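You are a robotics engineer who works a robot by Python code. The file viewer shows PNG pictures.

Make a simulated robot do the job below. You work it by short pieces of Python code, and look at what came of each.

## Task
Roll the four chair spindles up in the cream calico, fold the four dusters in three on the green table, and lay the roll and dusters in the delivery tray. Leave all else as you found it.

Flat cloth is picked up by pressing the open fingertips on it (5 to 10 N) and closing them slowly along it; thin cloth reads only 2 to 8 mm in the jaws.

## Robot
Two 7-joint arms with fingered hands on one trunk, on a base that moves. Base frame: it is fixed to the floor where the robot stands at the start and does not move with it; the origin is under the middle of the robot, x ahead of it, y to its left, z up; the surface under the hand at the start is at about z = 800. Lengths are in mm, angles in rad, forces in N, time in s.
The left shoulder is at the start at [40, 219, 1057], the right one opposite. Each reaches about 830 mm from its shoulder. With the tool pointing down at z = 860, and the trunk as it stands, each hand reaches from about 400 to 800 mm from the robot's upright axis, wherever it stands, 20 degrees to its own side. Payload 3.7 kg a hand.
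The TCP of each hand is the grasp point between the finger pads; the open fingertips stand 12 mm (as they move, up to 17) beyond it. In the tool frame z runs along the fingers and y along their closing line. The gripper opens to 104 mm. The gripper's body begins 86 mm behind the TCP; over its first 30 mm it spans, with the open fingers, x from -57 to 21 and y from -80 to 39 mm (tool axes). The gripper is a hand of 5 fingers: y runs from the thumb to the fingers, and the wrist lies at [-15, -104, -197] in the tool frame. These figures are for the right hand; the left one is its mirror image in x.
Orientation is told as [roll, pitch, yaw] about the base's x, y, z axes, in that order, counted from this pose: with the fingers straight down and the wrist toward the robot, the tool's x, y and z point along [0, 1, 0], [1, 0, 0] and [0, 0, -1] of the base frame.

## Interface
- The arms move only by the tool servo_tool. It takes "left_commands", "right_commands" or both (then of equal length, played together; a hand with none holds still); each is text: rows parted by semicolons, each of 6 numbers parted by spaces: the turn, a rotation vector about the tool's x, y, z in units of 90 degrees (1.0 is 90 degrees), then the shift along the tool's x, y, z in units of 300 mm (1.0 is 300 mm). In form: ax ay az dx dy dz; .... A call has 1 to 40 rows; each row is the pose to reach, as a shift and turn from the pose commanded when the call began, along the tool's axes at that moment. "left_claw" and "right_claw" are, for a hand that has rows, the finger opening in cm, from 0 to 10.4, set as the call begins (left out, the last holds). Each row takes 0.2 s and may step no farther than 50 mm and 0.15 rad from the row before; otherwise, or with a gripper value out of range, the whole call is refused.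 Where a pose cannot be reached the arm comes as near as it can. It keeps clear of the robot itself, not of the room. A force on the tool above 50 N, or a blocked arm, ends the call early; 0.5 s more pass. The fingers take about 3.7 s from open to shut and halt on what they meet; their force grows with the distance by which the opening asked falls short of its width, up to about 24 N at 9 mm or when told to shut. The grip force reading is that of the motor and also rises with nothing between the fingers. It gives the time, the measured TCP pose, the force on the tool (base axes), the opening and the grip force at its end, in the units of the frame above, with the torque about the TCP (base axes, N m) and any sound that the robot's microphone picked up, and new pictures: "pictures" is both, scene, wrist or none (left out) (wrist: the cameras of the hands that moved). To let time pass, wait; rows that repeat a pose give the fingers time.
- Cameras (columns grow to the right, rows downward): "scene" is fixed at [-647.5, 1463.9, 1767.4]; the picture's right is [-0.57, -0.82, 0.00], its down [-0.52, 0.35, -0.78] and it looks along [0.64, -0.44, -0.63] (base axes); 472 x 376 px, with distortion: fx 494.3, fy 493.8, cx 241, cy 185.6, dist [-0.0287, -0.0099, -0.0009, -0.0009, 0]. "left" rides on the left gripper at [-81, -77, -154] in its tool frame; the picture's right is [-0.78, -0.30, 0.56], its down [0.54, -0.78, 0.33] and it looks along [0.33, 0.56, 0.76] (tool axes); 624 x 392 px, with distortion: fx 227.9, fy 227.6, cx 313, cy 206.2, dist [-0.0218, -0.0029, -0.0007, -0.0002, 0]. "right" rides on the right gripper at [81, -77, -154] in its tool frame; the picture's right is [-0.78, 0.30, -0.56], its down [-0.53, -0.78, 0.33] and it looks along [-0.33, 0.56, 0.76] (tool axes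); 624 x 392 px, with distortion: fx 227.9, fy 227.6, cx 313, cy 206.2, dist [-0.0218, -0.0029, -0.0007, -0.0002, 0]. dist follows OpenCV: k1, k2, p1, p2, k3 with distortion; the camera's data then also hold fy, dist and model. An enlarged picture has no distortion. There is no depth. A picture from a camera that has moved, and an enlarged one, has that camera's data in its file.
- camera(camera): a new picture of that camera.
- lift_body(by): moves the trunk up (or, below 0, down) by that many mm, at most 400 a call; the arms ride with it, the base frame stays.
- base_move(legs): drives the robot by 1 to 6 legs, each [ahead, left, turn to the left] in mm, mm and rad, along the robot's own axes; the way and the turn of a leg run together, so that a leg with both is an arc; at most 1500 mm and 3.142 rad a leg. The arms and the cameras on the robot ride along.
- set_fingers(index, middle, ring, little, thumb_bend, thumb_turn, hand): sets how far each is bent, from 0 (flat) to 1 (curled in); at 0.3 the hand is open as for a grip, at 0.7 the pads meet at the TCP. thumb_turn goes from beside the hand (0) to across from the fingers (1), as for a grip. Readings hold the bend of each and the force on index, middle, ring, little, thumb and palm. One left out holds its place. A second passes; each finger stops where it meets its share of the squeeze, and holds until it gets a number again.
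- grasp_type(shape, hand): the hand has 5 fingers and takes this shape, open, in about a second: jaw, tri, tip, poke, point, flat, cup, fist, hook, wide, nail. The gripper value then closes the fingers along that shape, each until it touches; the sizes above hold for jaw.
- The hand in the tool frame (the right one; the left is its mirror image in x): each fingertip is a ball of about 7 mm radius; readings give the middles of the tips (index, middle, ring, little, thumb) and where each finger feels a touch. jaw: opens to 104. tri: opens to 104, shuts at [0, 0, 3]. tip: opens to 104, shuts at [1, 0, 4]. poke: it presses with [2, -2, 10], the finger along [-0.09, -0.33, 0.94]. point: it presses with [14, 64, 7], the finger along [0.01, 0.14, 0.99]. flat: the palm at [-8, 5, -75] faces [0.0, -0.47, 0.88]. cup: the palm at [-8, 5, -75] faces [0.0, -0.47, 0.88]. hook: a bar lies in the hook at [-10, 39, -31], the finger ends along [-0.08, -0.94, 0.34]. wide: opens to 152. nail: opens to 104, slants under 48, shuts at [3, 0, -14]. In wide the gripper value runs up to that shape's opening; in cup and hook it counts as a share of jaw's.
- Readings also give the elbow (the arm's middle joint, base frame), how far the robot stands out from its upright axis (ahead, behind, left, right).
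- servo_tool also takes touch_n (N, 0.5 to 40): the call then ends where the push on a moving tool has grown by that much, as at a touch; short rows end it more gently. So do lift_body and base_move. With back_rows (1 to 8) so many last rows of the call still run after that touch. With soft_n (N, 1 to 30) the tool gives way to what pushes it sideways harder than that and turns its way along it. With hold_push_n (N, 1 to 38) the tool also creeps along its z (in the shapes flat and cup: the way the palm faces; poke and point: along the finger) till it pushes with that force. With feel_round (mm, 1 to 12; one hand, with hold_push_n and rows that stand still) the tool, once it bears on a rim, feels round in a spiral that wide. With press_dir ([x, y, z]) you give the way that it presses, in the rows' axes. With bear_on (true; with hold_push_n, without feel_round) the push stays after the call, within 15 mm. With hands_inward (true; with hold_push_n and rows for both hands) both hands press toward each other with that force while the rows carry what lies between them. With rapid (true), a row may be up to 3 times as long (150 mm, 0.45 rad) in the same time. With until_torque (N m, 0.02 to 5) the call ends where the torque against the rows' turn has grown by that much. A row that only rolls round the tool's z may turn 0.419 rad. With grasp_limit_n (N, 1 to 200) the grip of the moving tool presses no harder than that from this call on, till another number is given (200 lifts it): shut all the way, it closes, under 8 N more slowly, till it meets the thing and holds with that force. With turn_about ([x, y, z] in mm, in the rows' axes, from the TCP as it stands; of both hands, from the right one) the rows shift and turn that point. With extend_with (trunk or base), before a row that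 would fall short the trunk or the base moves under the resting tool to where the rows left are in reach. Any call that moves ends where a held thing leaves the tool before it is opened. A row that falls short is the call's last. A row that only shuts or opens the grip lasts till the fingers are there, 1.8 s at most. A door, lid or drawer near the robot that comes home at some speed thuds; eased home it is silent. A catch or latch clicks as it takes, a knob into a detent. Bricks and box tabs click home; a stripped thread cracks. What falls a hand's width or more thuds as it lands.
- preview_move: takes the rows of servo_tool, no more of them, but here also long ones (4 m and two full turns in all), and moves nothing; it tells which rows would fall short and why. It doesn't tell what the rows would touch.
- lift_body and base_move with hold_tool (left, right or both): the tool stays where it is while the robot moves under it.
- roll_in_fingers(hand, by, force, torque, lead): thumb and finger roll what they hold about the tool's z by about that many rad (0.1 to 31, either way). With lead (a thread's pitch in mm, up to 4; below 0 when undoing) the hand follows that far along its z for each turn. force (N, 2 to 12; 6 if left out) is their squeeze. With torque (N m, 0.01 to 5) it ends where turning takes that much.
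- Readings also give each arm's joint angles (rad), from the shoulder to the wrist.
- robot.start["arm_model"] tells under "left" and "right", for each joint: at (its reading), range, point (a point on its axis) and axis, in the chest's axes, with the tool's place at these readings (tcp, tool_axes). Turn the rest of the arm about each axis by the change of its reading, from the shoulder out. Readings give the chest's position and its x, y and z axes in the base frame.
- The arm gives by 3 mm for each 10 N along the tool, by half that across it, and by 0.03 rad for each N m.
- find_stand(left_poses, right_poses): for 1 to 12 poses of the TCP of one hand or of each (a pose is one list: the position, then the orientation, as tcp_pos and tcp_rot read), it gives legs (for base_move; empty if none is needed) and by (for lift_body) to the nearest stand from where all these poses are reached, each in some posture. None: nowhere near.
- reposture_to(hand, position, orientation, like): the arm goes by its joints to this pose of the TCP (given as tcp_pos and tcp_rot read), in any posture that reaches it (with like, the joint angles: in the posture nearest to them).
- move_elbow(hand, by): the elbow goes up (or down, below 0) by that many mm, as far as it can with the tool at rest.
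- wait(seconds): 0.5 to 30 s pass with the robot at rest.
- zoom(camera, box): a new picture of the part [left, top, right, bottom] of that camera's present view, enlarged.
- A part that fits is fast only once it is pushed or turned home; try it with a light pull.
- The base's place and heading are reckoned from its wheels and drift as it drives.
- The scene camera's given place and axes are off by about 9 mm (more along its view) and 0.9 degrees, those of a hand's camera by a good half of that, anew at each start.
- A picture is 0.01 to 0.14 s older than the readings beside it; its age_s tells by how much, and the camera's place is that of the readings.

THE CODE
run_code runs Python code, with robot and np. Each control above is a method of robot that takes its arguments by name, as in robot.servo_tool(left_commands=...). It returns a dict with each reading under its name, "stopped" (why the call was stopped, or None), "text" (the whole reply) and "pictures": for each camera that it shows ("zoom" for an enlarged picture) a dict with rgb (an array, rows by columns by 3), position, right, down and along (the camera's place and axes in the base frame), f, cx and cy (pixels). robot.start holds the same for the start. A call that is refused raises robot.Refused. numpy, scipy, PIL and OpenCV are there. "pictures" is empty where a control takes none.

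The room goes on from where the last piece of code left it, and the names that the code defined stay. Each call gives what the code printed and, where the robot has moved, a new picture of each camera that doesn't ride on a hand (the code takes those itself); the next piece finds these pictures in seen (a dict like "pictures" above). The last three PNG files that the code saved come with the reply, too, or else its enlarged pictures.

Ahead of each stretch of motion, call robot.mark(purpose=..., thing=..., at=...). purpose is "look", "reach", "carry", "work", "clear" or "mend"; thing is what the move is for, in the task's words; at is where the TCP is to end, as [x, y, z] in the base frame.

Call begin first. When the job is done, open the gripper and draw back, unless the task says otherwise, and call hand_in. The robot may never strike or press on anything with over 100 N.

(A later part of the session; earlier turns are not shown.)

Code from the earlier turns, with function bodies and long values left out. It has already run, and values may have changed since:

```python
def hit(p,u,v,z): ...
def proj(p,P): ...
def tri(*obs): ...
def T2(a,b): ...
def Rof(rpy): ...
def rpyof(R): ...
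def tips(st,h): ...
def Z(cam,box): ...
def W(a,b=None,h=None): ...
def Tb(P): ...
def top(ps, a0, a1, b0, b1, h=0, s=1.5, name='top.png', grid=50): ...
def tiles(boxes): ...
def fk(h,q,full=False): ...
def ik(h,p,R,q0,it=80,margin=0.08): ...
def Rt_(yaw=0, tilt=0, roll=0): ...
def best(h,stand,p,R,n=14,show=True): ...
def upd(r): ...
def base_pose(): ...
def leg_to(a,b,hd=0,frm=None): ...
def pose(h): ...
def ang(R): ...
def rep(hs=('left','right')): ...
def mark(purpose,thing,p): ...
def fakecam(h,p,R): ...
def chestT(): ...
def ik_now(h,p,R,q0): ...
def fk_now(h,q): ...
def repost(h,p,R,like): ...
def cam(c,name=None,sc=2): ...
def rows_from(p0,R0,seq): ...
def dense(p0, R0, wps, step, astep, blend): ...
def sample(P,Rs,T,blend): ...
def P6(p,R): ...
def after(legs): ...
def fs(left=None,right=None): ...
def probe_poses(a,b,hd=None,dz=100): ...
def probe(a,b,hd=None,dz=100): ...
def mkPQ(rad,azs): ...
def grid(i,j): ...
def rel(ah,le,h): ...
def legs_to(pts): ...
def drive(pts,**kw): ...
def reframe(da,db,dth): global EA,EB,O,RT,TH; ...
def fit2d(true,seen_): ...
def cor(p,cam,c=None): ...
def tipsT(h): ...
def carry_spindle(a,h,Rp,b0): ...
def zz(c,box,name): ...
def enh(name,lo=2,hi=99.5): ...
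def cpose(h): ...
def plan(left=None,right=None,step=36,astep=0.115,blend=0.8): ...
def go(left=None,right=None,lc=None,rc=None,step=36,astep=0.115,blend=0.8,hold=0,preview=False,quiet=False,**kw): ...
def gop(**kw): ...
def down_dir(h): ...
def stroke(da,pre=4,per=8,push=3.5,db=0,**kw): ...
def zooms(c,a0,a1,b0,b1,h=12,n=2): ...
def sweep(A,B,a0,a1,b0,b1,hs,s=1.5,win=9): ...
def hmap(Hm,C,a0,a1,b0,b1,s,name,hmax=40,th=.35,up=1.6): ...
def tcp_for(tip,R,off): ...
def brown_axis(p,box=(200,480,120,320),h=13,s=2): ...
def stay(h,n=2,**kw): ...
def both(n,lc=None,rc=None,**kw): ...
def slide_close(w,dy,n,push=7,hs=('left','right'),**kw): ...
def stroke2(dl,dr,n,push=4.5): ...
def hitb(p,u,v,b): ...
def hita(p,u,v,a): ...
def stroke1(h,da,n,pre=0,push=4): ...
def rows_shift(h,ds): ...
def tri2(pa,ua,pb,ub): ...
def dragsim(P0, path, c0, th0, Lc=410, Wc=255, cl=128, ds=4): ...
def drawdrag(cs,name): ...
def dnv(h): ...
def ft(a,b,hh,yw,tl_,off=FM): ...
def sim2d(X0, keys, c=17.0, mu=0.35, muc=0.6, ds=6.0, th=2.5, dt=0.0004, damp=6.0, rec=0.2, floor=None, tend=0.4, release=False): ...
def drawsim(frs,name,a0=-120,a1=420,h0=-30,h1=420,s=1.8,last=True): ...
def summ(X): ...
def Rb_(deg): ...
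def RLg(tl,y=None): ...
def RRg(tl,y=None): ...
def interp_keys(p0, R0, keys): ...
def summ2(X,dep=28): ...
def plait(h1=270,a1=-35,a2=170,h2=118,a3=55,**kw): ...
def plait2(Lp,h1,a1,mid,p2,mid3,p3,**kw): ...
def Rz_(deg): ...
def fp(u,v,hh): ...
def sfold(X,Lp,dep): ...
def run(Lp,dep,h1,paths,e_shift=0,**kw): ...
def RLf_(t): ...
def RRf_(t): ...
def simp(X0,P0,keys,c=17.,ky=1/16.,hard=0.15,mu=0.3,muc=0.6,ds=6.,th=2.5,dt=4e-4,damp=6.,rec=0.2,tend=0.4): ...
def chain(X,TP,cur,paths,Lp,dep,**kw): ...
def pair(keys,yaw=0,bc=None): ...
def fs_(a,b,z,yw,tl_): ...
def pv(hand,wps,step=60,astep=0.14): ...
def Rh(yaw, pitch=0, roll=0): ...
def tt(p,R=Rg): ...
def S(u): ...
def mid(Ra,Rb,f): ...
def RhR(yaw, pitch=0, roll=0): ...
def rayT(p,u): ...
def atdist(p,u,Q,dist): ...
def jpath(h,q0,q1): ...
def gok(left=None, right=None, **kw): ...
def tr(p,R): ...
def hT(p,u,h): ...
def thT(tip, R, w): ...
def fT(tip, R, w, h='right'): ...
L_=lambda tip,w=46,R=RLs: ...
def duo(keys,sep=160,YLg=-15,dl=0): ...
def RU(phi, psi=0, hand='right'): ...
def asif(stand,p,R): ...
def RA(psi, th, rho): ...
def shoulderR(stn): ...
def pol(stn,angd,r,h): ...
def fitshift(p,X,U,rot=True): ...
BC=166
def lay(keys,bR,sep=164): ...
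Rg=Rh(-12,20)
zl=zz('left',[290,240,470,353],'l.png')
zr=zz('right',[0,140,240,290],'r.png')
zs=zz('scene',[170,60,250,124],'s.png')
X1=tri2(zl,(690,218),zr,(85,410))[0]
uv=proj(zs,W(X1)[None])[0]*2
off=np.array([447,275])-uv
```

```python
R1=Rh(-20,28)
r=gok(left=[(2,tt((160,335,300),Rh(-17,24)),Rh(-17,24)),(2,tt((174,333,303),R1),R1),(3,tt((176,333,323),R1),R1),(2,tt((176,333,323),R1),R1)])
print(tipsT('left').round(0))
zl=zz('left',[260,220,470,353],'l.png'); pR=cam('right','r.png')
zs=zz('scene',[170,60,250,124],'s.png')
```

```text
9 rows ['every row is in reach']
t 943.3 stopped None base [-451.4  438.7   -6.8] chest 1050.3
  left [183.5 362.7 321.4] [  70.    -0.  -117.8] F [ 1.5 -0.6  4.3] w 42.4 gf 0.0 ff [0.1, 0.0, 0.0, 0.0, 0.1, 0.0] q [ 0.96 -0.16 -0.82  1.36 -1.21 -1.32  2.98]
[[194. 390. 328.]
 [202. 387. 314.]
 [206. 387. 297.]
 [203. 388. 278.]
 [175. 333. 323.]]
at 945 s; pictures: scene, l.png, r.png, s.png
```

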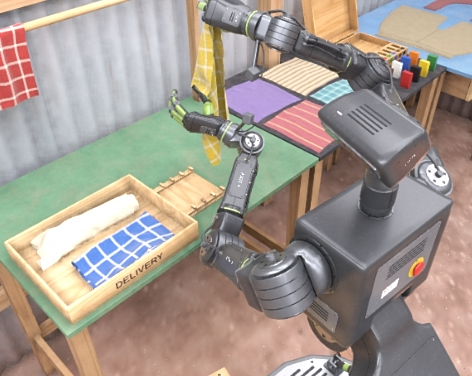

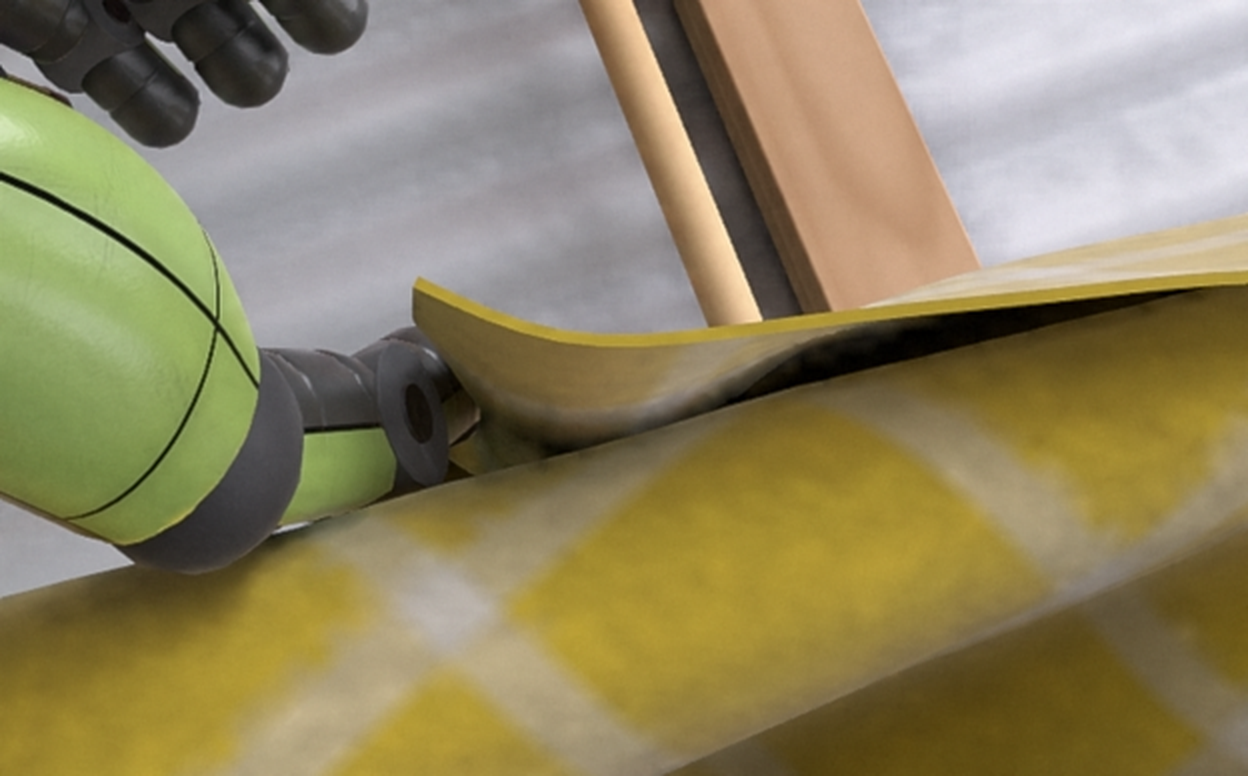

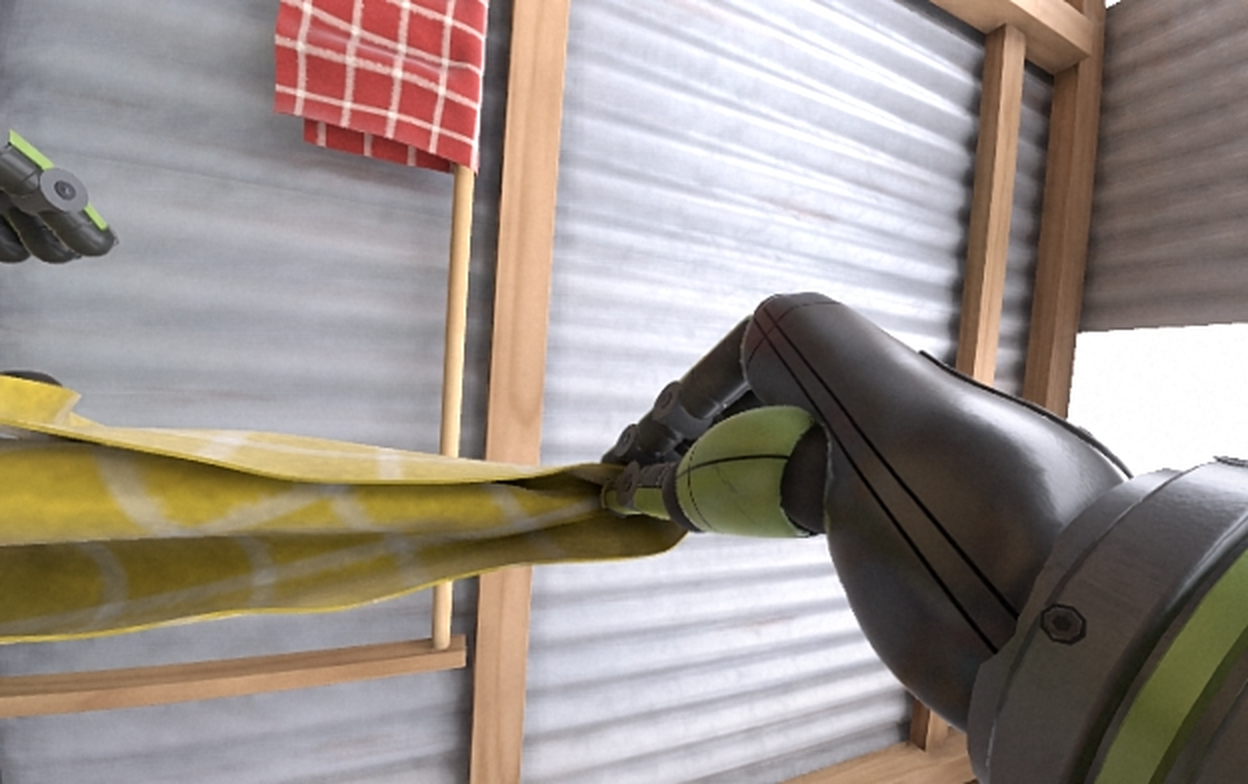

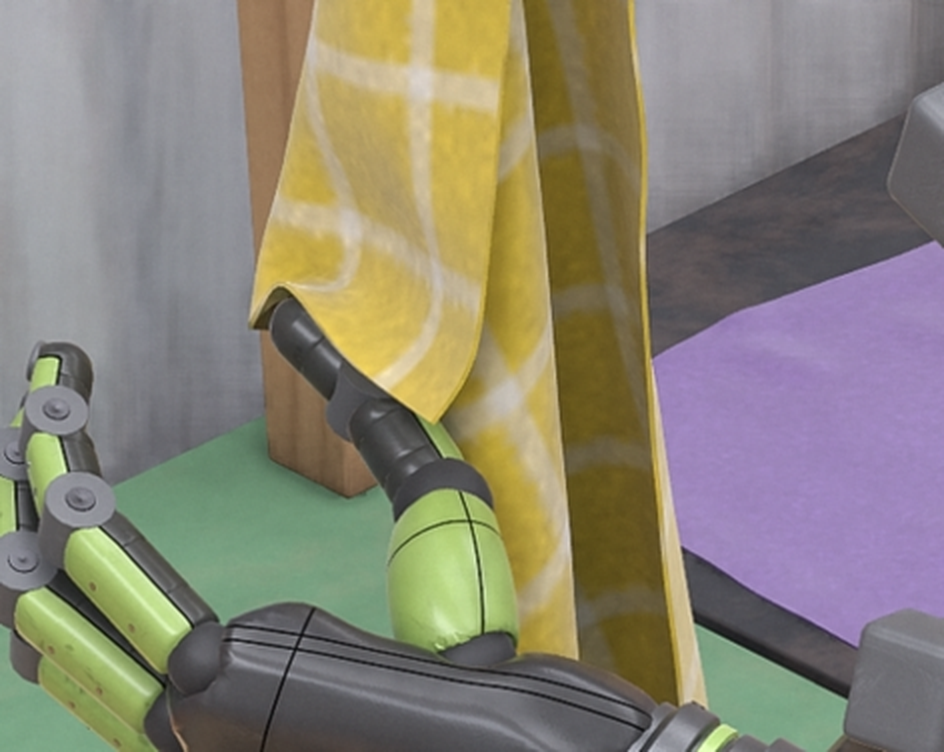

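```python
mark('mend','yellow duster second corner',tt((146,310,301),Rg))
r=gok(left=[(2,tt((168,334,301),Rh(-17,24)),Rh(-17,24)),(4,tt((145,310,301),Rg),Rg),(4,tt((145,310,301),Rg),Rg)])
print(tipsT('left').round(0))
zl=zz('left',[260,220,470,353],'l.png'); zr=zz('right',[0,160,240,310],'r.png')
zs=zz('scene',[170,60,250,124],'s.png')
```

```text
10 rows ['every row is in reach']
t 947.7 stopped None base [-451.4  438.7   -6.8] chest 1050.4
  left [147.6 340.3 299.3] [  77.8    0.2 -109.9] F [ 1.6 -0.7  4.1] w 42.4 gf 0.1 ff [0.0, 0.0, 0.0, 0.0, 0.0, 0.0] q [ 1.04 -0.21 -1.    1.35 -1.09 -1.66  2.86]
[[155. 368. 306.]
 [161. 367. 290.]
 [163. 368. 273.]
 [157. 370. 255.]
 [144. 310. 301.]]
at 950 s; pictures: scene, l.png, r.png, s.png
```

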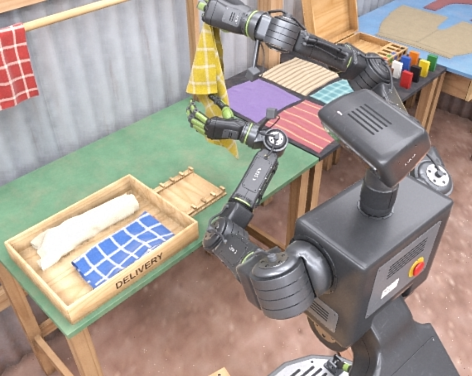

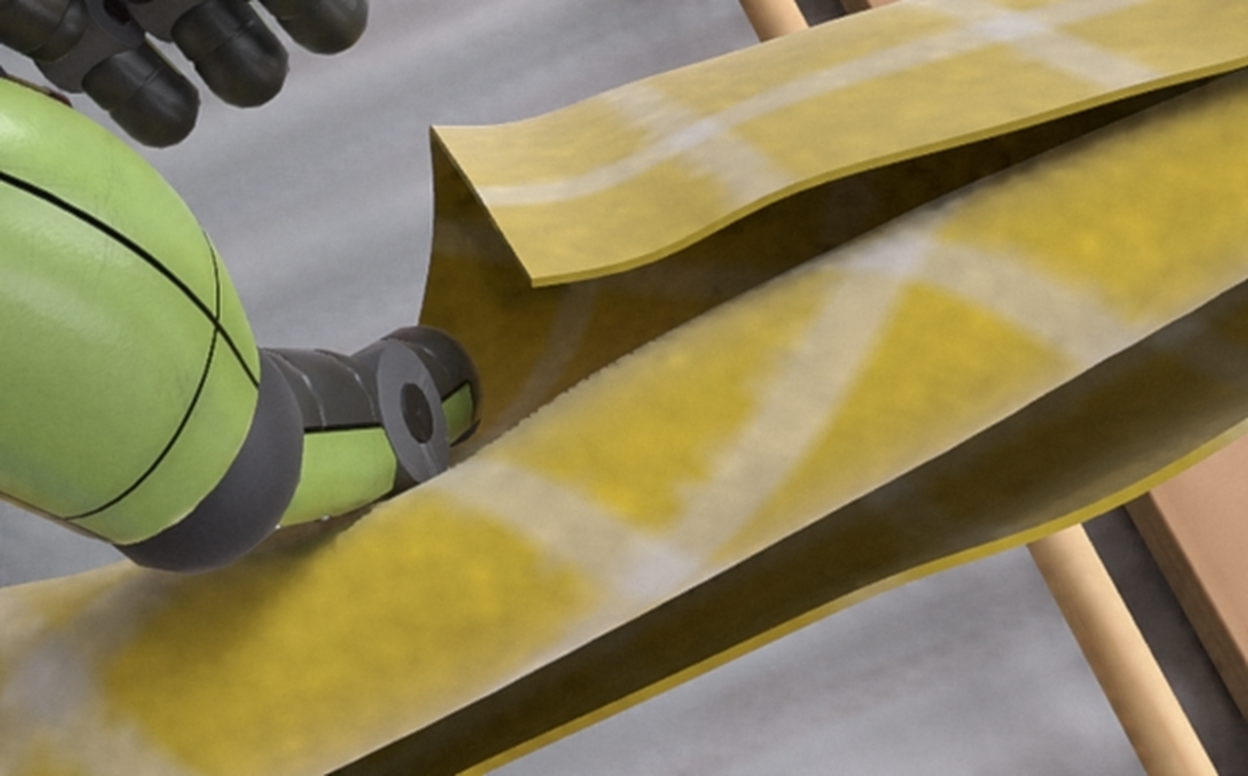

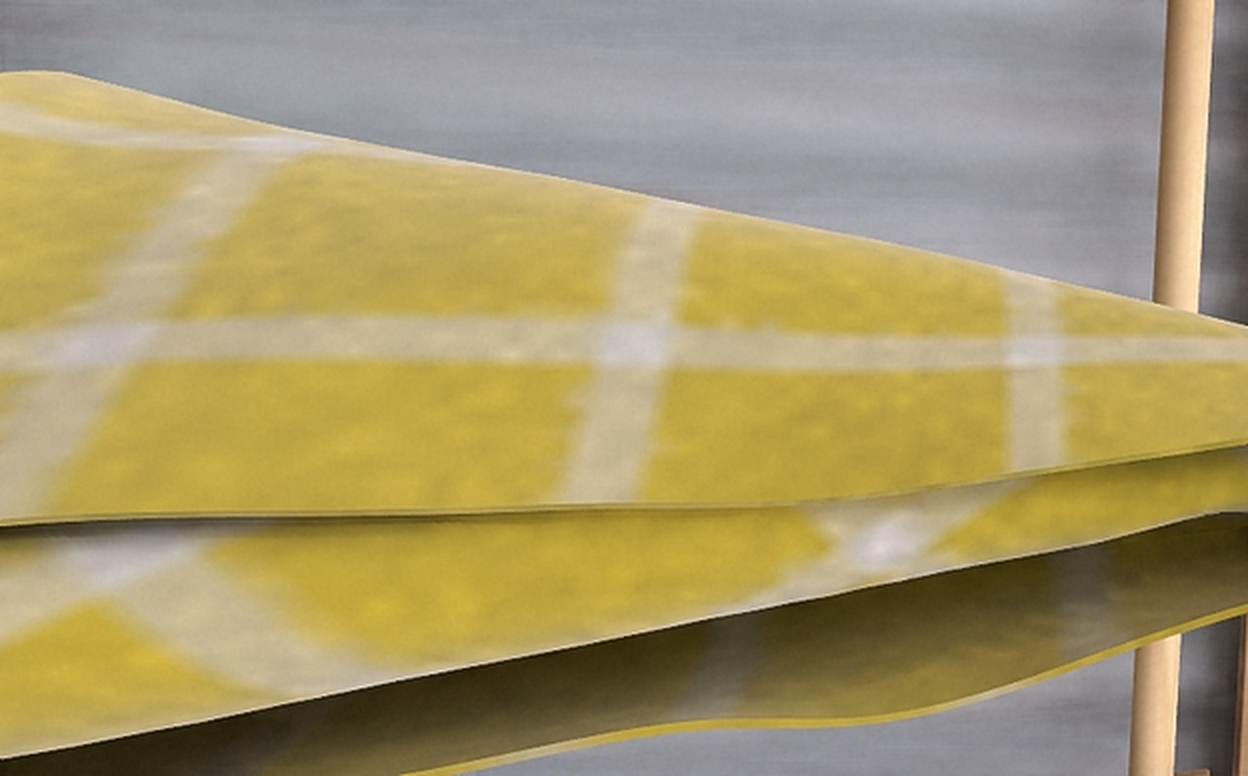

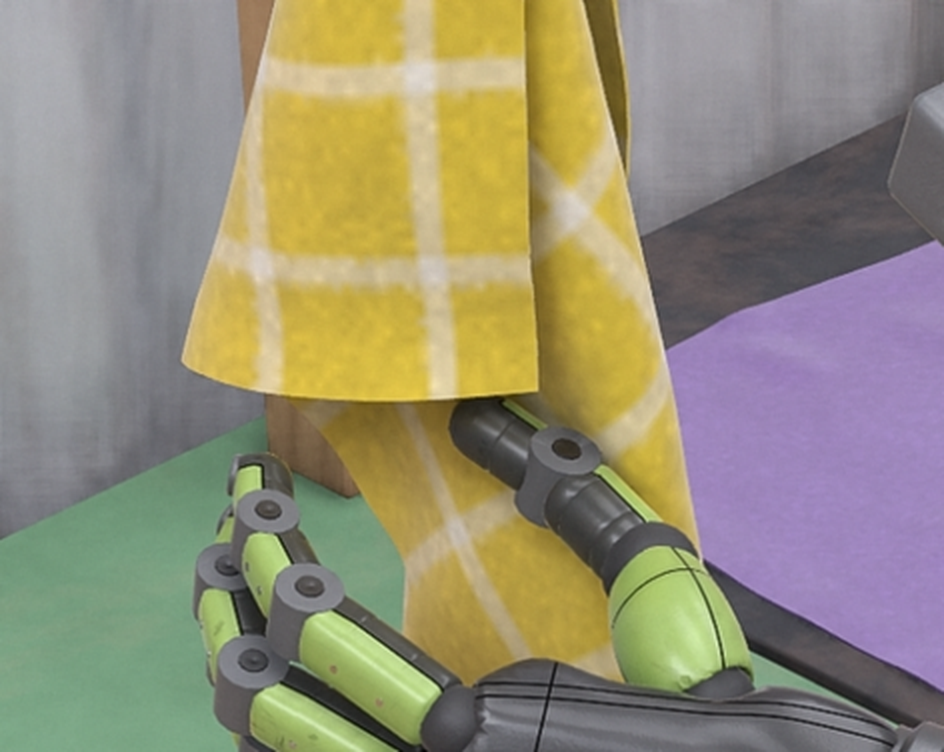

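```python
X1,e=tri2(zl,(700,137),zr,(105,343));print(X1,e)
uv=proj(zs,W(X1)[None])[0]*2; off=np.array([431,270])-uv; print('off',off)
for nm,ul,us in (('corner',(533,287),(538,392)),('hem s1',(775,203),(531,268)),('c1 bottom',(480,192),(443,398))):
    print(nm,tri2(zl,ul,zs,np.array(us)-off))
```

```text
[134. 327. 348.] 5.5
off [-108.07466195   -0.58810969]
corner (array([113., 314., 321.]), 1.9)
hem s1 (array([116., 312., 350.]), 0.9)
c1 bottom (array([129., 329., 319.]), 2.2)
at 950 s; pictures: none, as the robot has not moved
```

```python
mark('reach','yellow duster second corner',(137,327,348))
r=gok(left=[(1,tt((143,305,308),Rg),Rg),(3,tt((138,306,346),Rg),Rg)])
print(tipsT('left').round(0))
zl=zz('left',[260,220,470,353],'l.png'); zr=zz('right',[0,160,240,310],'r.png')
zs=zz('scene',[170,60,250,124],'s.png')
```

```text
4 rows ['every row is in reach']
t 951.1 stopped None base [-451.4  438.7   -6.8] chest 1050.1
  left [140.8 336.6 344.7] [  78.     0.2 -109.9] F [ 1.6 -0.9  4.5] w 42.4 gf 0.0 ff [0.0, 0.0, 0.0, 0.0, 0.0, 0.0] q [ 1.25 -0.17 -1.14  1.36 -0.85 -1.81  2.87]
[[148. 364. 352.]
 [155. 363. 336.]
 [156. 364. 318.]
 [150. 366. 300.]
 [137. 306. 346.]]
at 953 s; pictures: scene, l.png, r.png, s.png
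```

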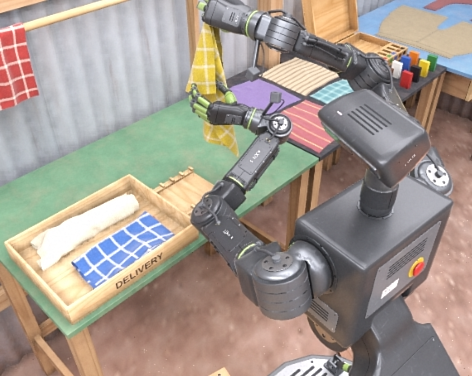

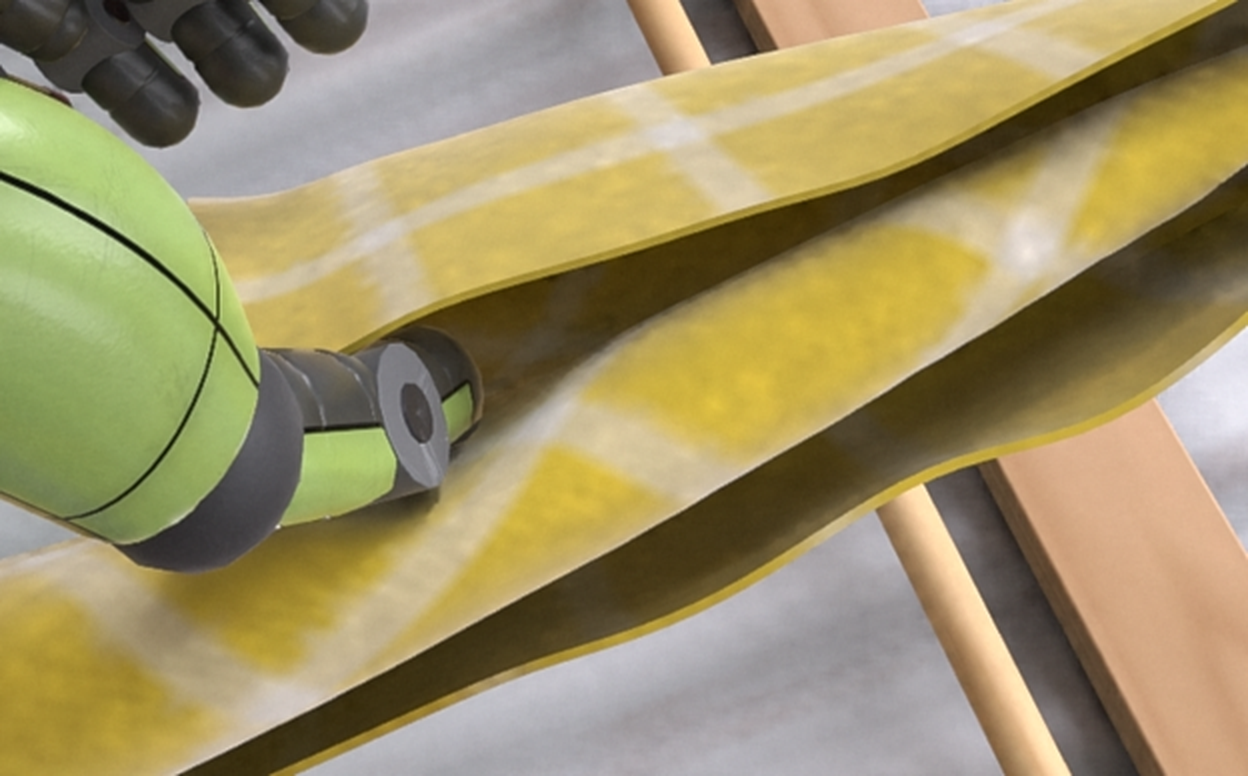

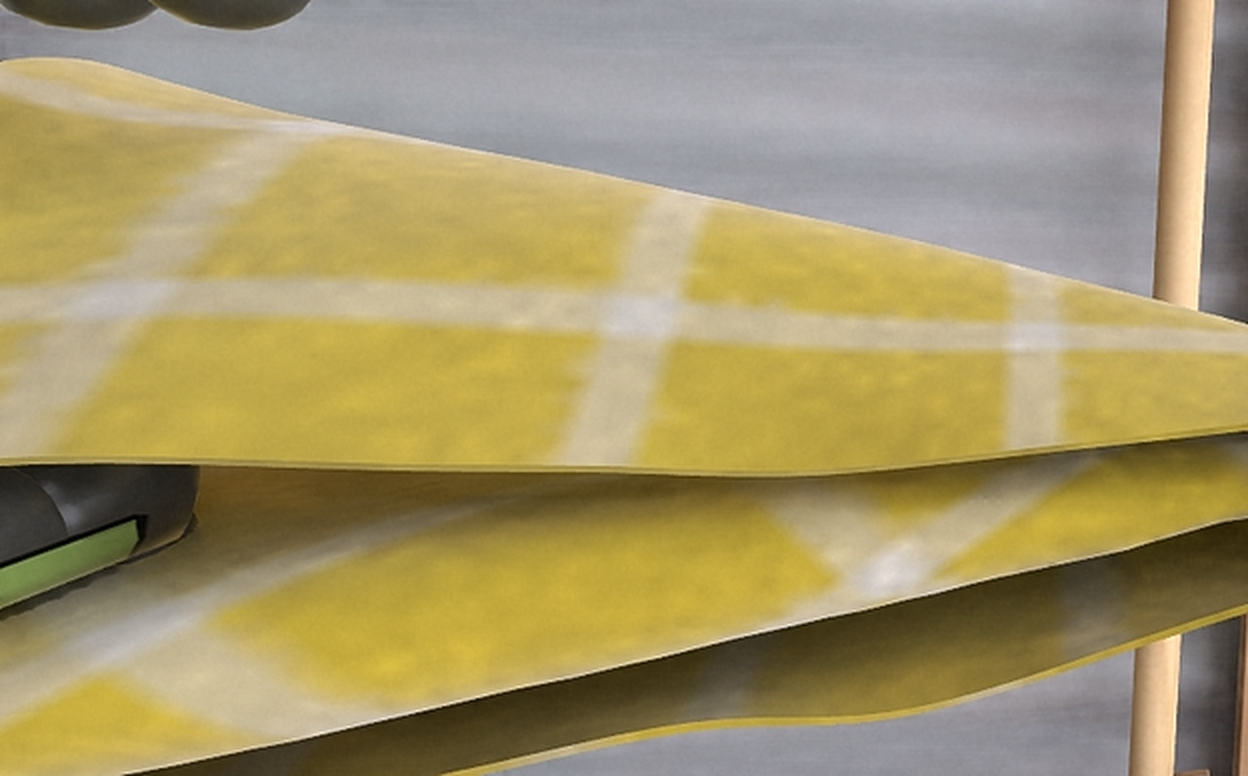

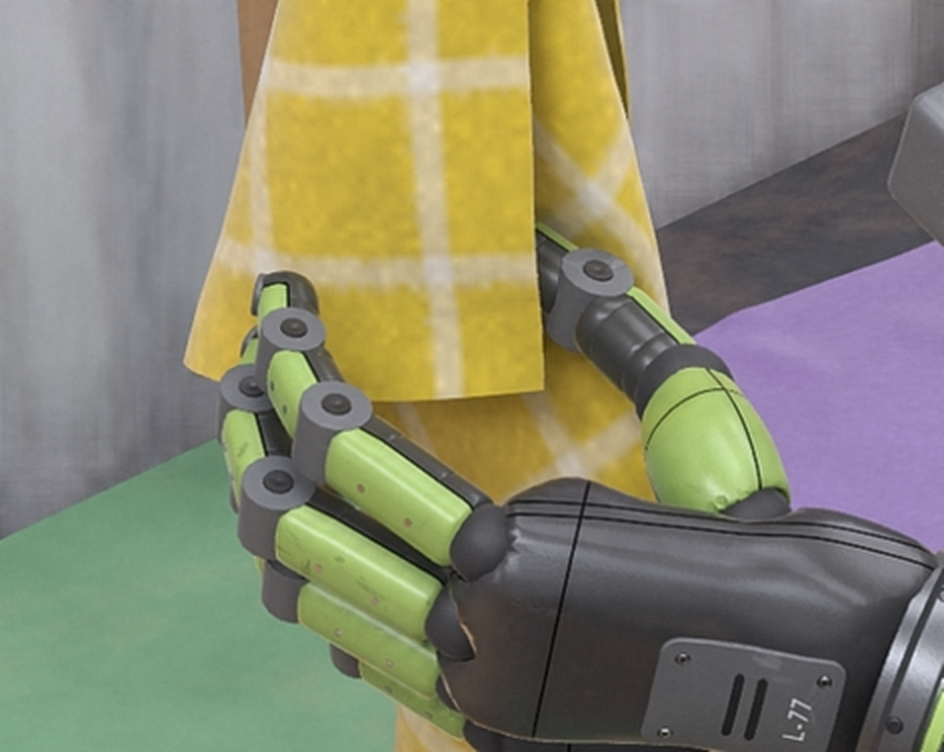

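```python
P=(136,332,349)
r=gok(left=[(4,P,Rg),(5,P,Rg)],lc=0,grasp_limit_n=12)
pL=cam('left','l.png')
zs=zz('scene',[170,60,250,124],'s.png')
print(np.linalg.norm(pose('left')[0]-pose('right')[0]))
```

```text
9 rows ['every row is in reach']
t 954.9 stopped None base [-451.4  438.7   -6.8] chest 1050.3
  left [135.9 331.9 347.9] [  78.     0.2 -109.9] F [ 1.9 -0.4  4.4] w 0.0 gf 12.1 ff [0.1, 0.1, 0.1, 0.0, 0.0, 0.1] q [ 1.34 -0.15 -1.23  1.36 -0.74 -1.88  2.92]
172.75005065122258
at 956 s; pictures: scene, l.png, s.png
```

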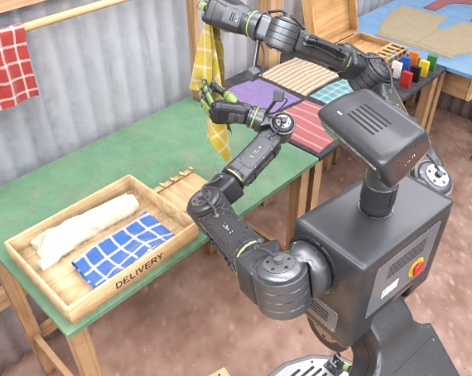

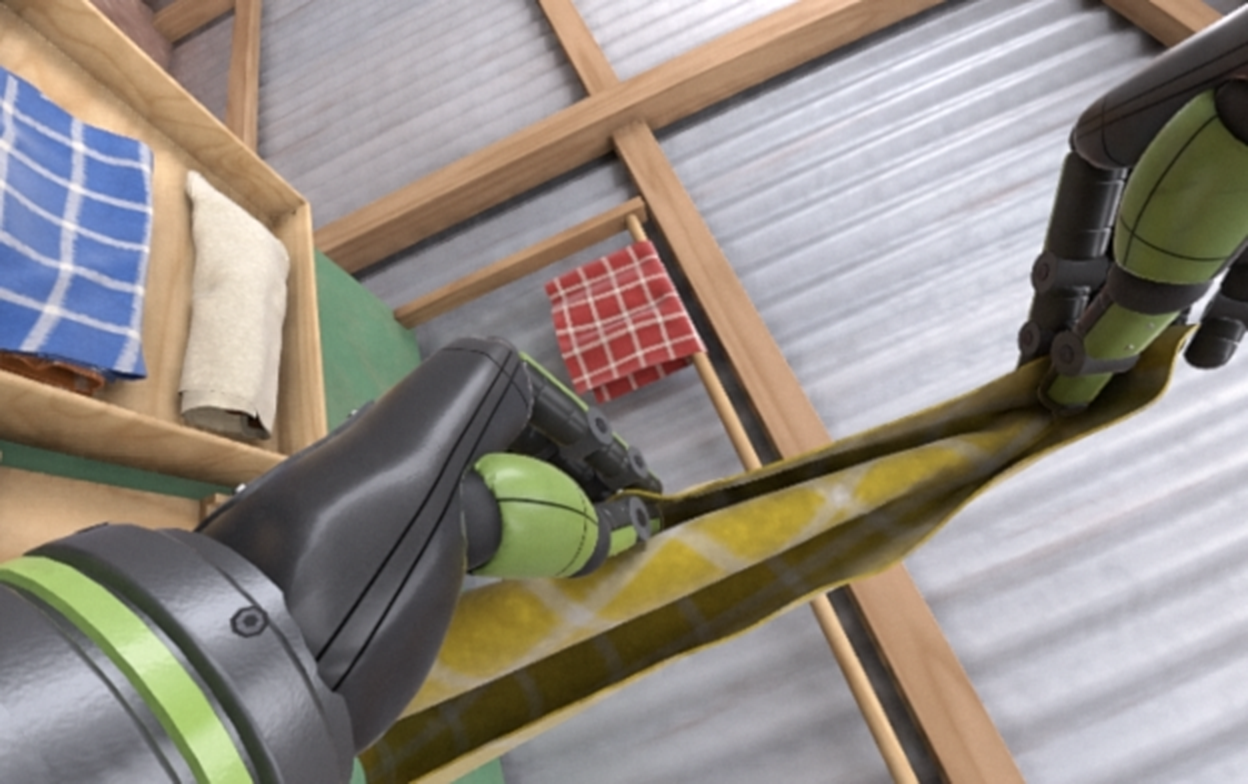

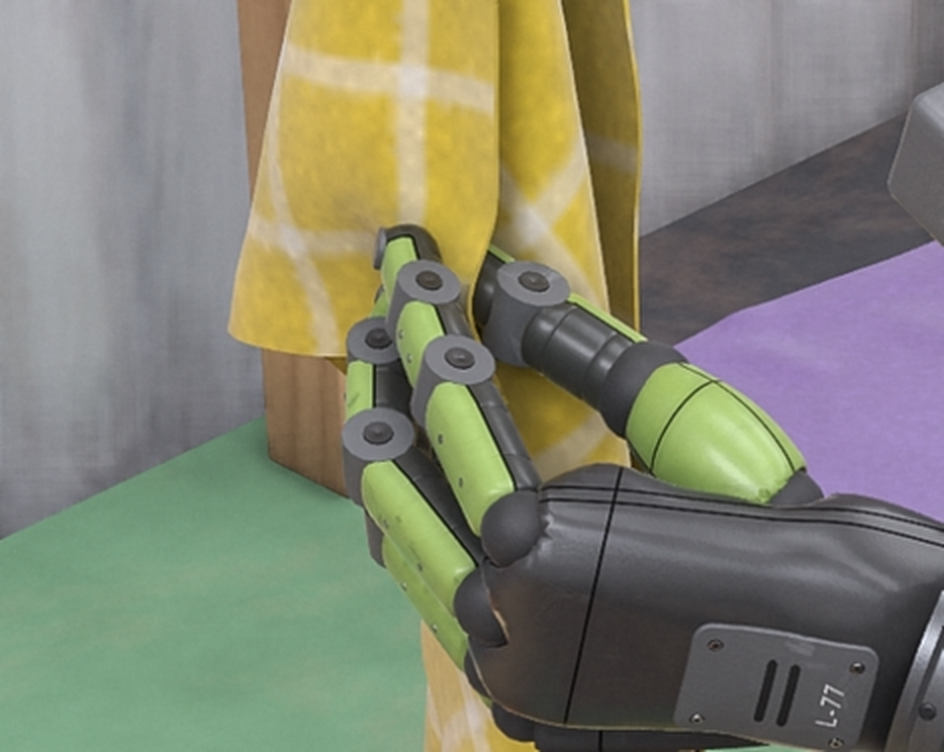

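```python
reframe(0,-16,0)
def spread(HWv,hend=406):
    pl,Rl=cpose('left');pr,Rr=cpose('right')
    M0=(pl+pr)/2; d=pl-pr; ph0=np.degrees(np.arctan2(d[1],-d[2]))
    Ls=[];Rs=[]
    for f,Mh in ((0.25,440),(0.5,440),(0.75,432),(1.0,hend)):
        ph=np.radians(ph0+(90-ph0)*min(1,f*1.08)); M=np.array([M0[0]+(152-M0[0])*f,M0[1]+(BC-M0[1])*f,Mh])
        hw=HWv-2 if f<1 else HWv
        u=np.array([0,np.sin(ph),-np.cos(ph)])*hw
        Ls.append((4,M+u,mid(Rl,RLg(48),f)));Rs.append((4,M-u,mid(Rr,RRg(48),f)))
    return dict(left=Ls,right=Rs)
HW=85
mark('carry','yellow duster',(152,251,406))
r=gok(**spread(HW))
pL=cam('left','l.png'); pR=cam('right','r.png')
zs=zz('scene',[190,40,330,180],'s.png')
```

```text
16 rows ['every row is in reach']
t 960.6 stopped None base [-451.4  454.7   -6.8] chest 1050.2
  left [150.8 250.5 405.6] [ -3.9  48.7 -27. ] F [-0.  -0.6  1.7] w 0.0 gf 11.5 ff [0.0, 0.1, 0.1, 0.0, 0.0, 0.1] q [ 1.89  0.11 -1.37  1.4   0.46 -1.06  1.55]
  right [152.   82.  406.4] [ 1.2 48.   7.1] F [-0.2 -0.3  1.2] w 0.0 gf 11.9 ff [0.0, 0.1, 0.0, 0.0, 0.1, 0.0] q [ 1.57  0.94 -0.84  1.52  1.09 -0.86  0.4 ]
at 962 s; pictures: scene, l.png, r.png, s.png
```

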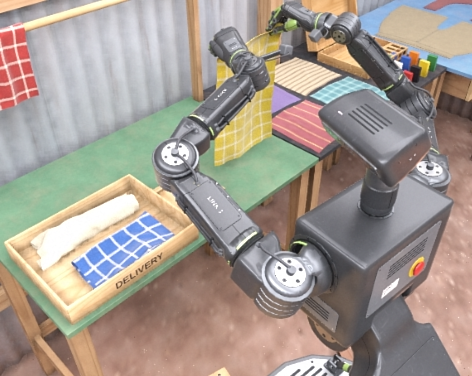

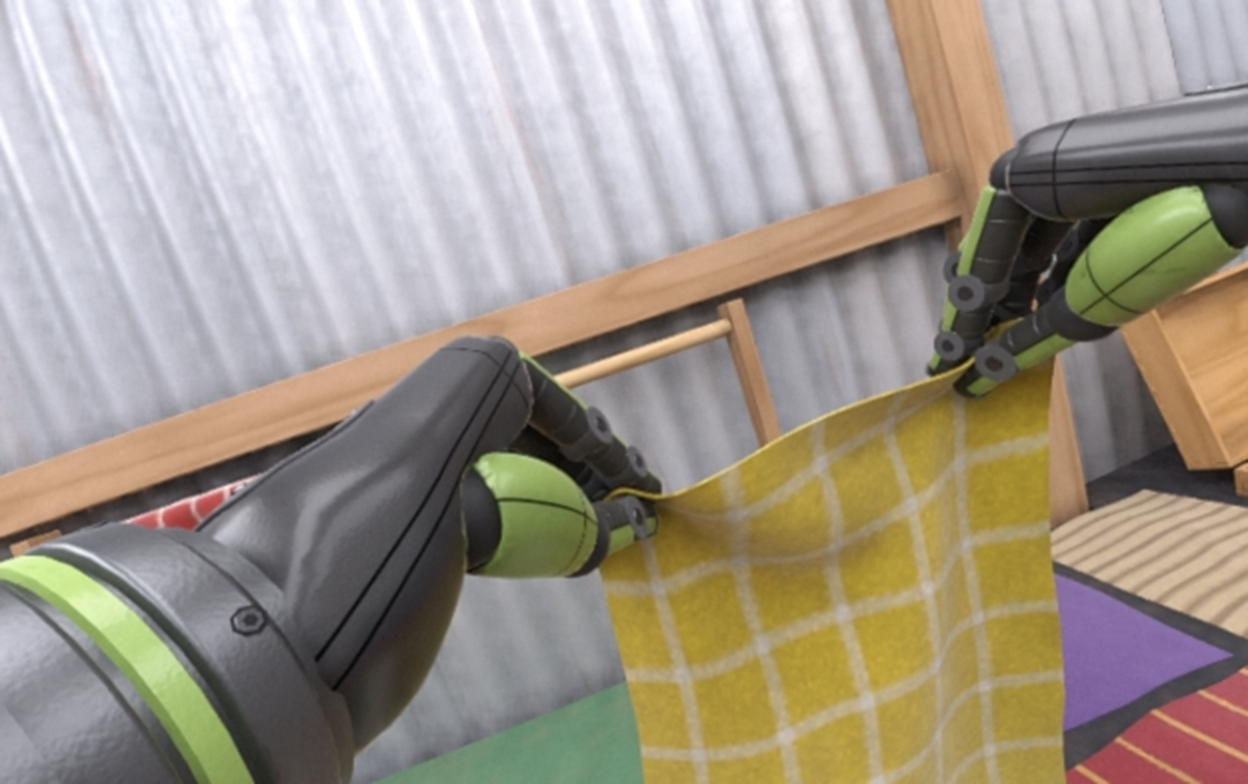

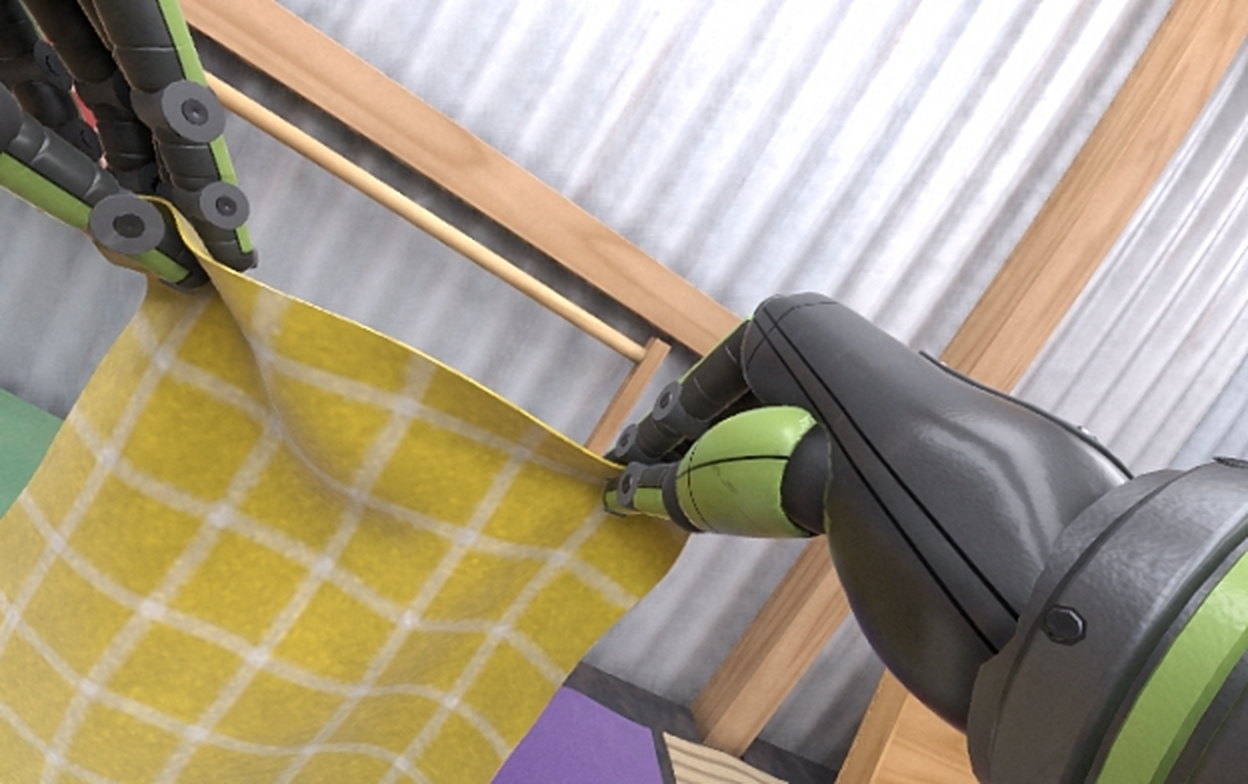

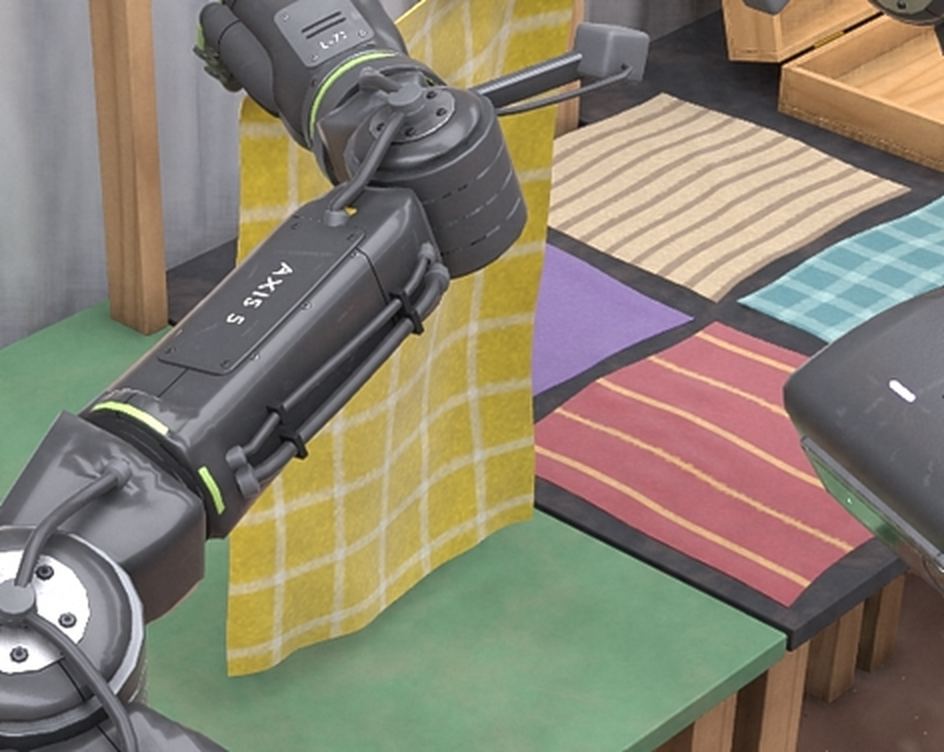

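```python
mark('work','fold yellow duster in three',(-15,251,262))
r=gok(**pair([(2,147,368,48),(3,92,346,44),(3,30,304,39),(2,-15,262,35)]))
pL=cam('left','l.png'); pR=cam('right','r.png')
zs=zz('scene',[200,110,320,206],'s.png')
a_=top(pL,-60,300,-80,520,h=0,s=1.5,name='a.png');b_=top(pR,-60,300,-80,520,h=0,s=1.5,name='b.png')
```

```text
10 rows ['every row is in reach']
t 964.1 stopped None base [-451.4  454.7   -6.8] chest 1050.0
  left [-15.5 251.  261.5] [ -3.3  35.7 -27.7] F [-0.1 -0.6  1.1] w 0.0 gf 11.9 ff [0.0, 0.1, 0.0, 0.0, 0.0, 0.0] q [ 1.73  0.08 -1.41  1.99  0.44 -1.63  1.89]
  right [-15.2  82.1 261.7] [ 0.7 35.1  7.4] F [-0.3 -0.5  0.7] w 0.0 gf 12.2 ff [0.1, 0.1, 0.0, 0.0, 0.0, 0.1] q [ 1.27  1.57 -0.86  2.2   1.22 -0.76  0.71]
at 966 s; pictures: scene, s.png, a.png, b.png
```

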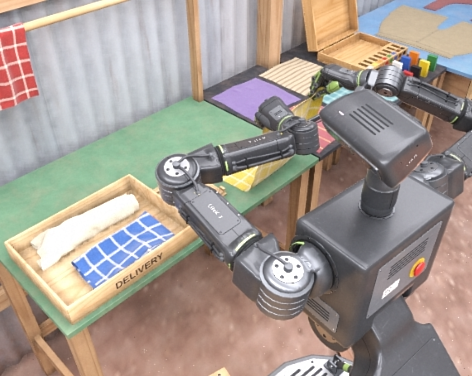

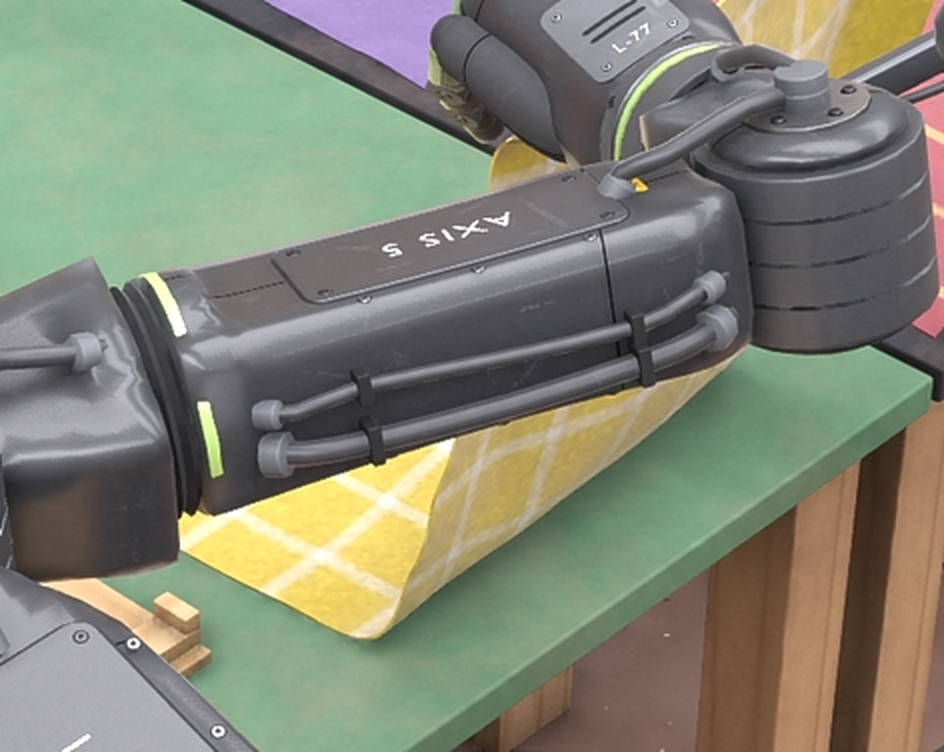

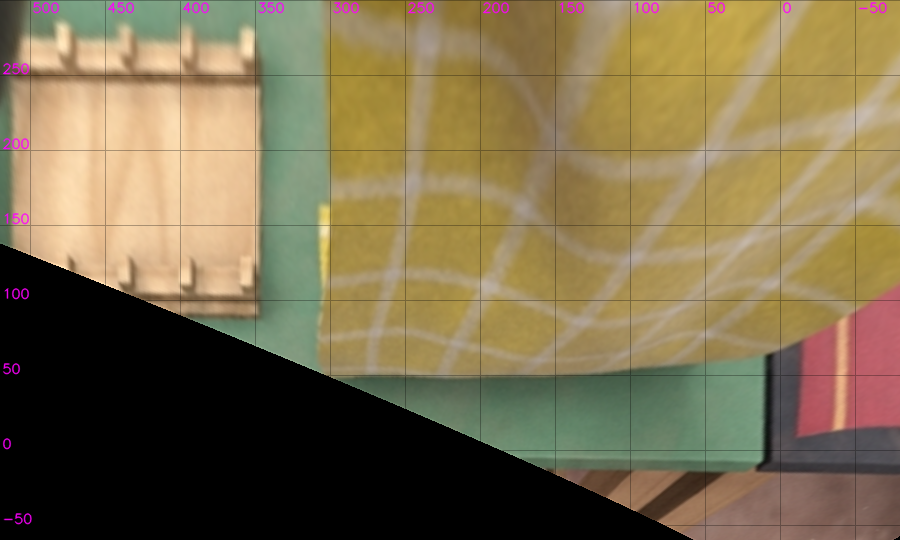

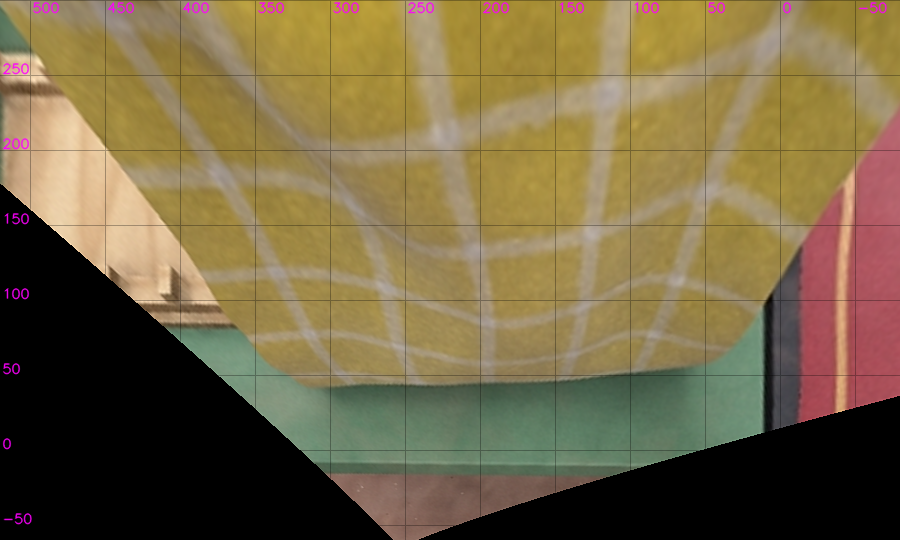

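```python
reframe(-4,9,np.radians(-0.3))
print(cpose('left')[0],cpose('right')[0])
BC=157
mark('work','fold yellow duster in three',(177,242,105))
r=gok(**pair([(3,61,231,33),(7,177,105,35)]))
pL=cam('left','l.png'); pR=cam('right','r.png')
zs=zz('scene',[200,110,320,206],'s.png')
top(zs,-20,220,0,340,h=4,s=2.5,name='a.png');top(pL,-20,220,0,340,h=4,s=2.5,name='b.png');
```

```text
[-12.26695246 241.93908712 262.        ] [-11.37683861  71.94141744 262.        ]
10 rows ['every row is in reach']
t 969.5 stopped None base [-449.7  443.4   -6.5] chest 1050.1
  left [176.5 242.4 104.4] [ -3.2  35.3 -28. ] F [-0.1 -0.5  1.3] w 0.0 gf 11.5 ff [0.0, 0.1, 0.0, 0.0, 0.1, 0.0] q [ 1.44  0.13 -1.62  1.41  0.1  -0.95  1.92]
  right [178.   73.  105.6] [ 0.6 35.   7.6] F [-0.1 -0.6  0.9] w 0.0 gf 12.1 ff [0.0, 0.1, 0.1, 0.0, 0.0, 0.1] q [ 1.08  1.01 -1.03  1.58  0.8  -0.49  0.65]
at 970 s; pictures: scene, s.png, a.png, b.png
```

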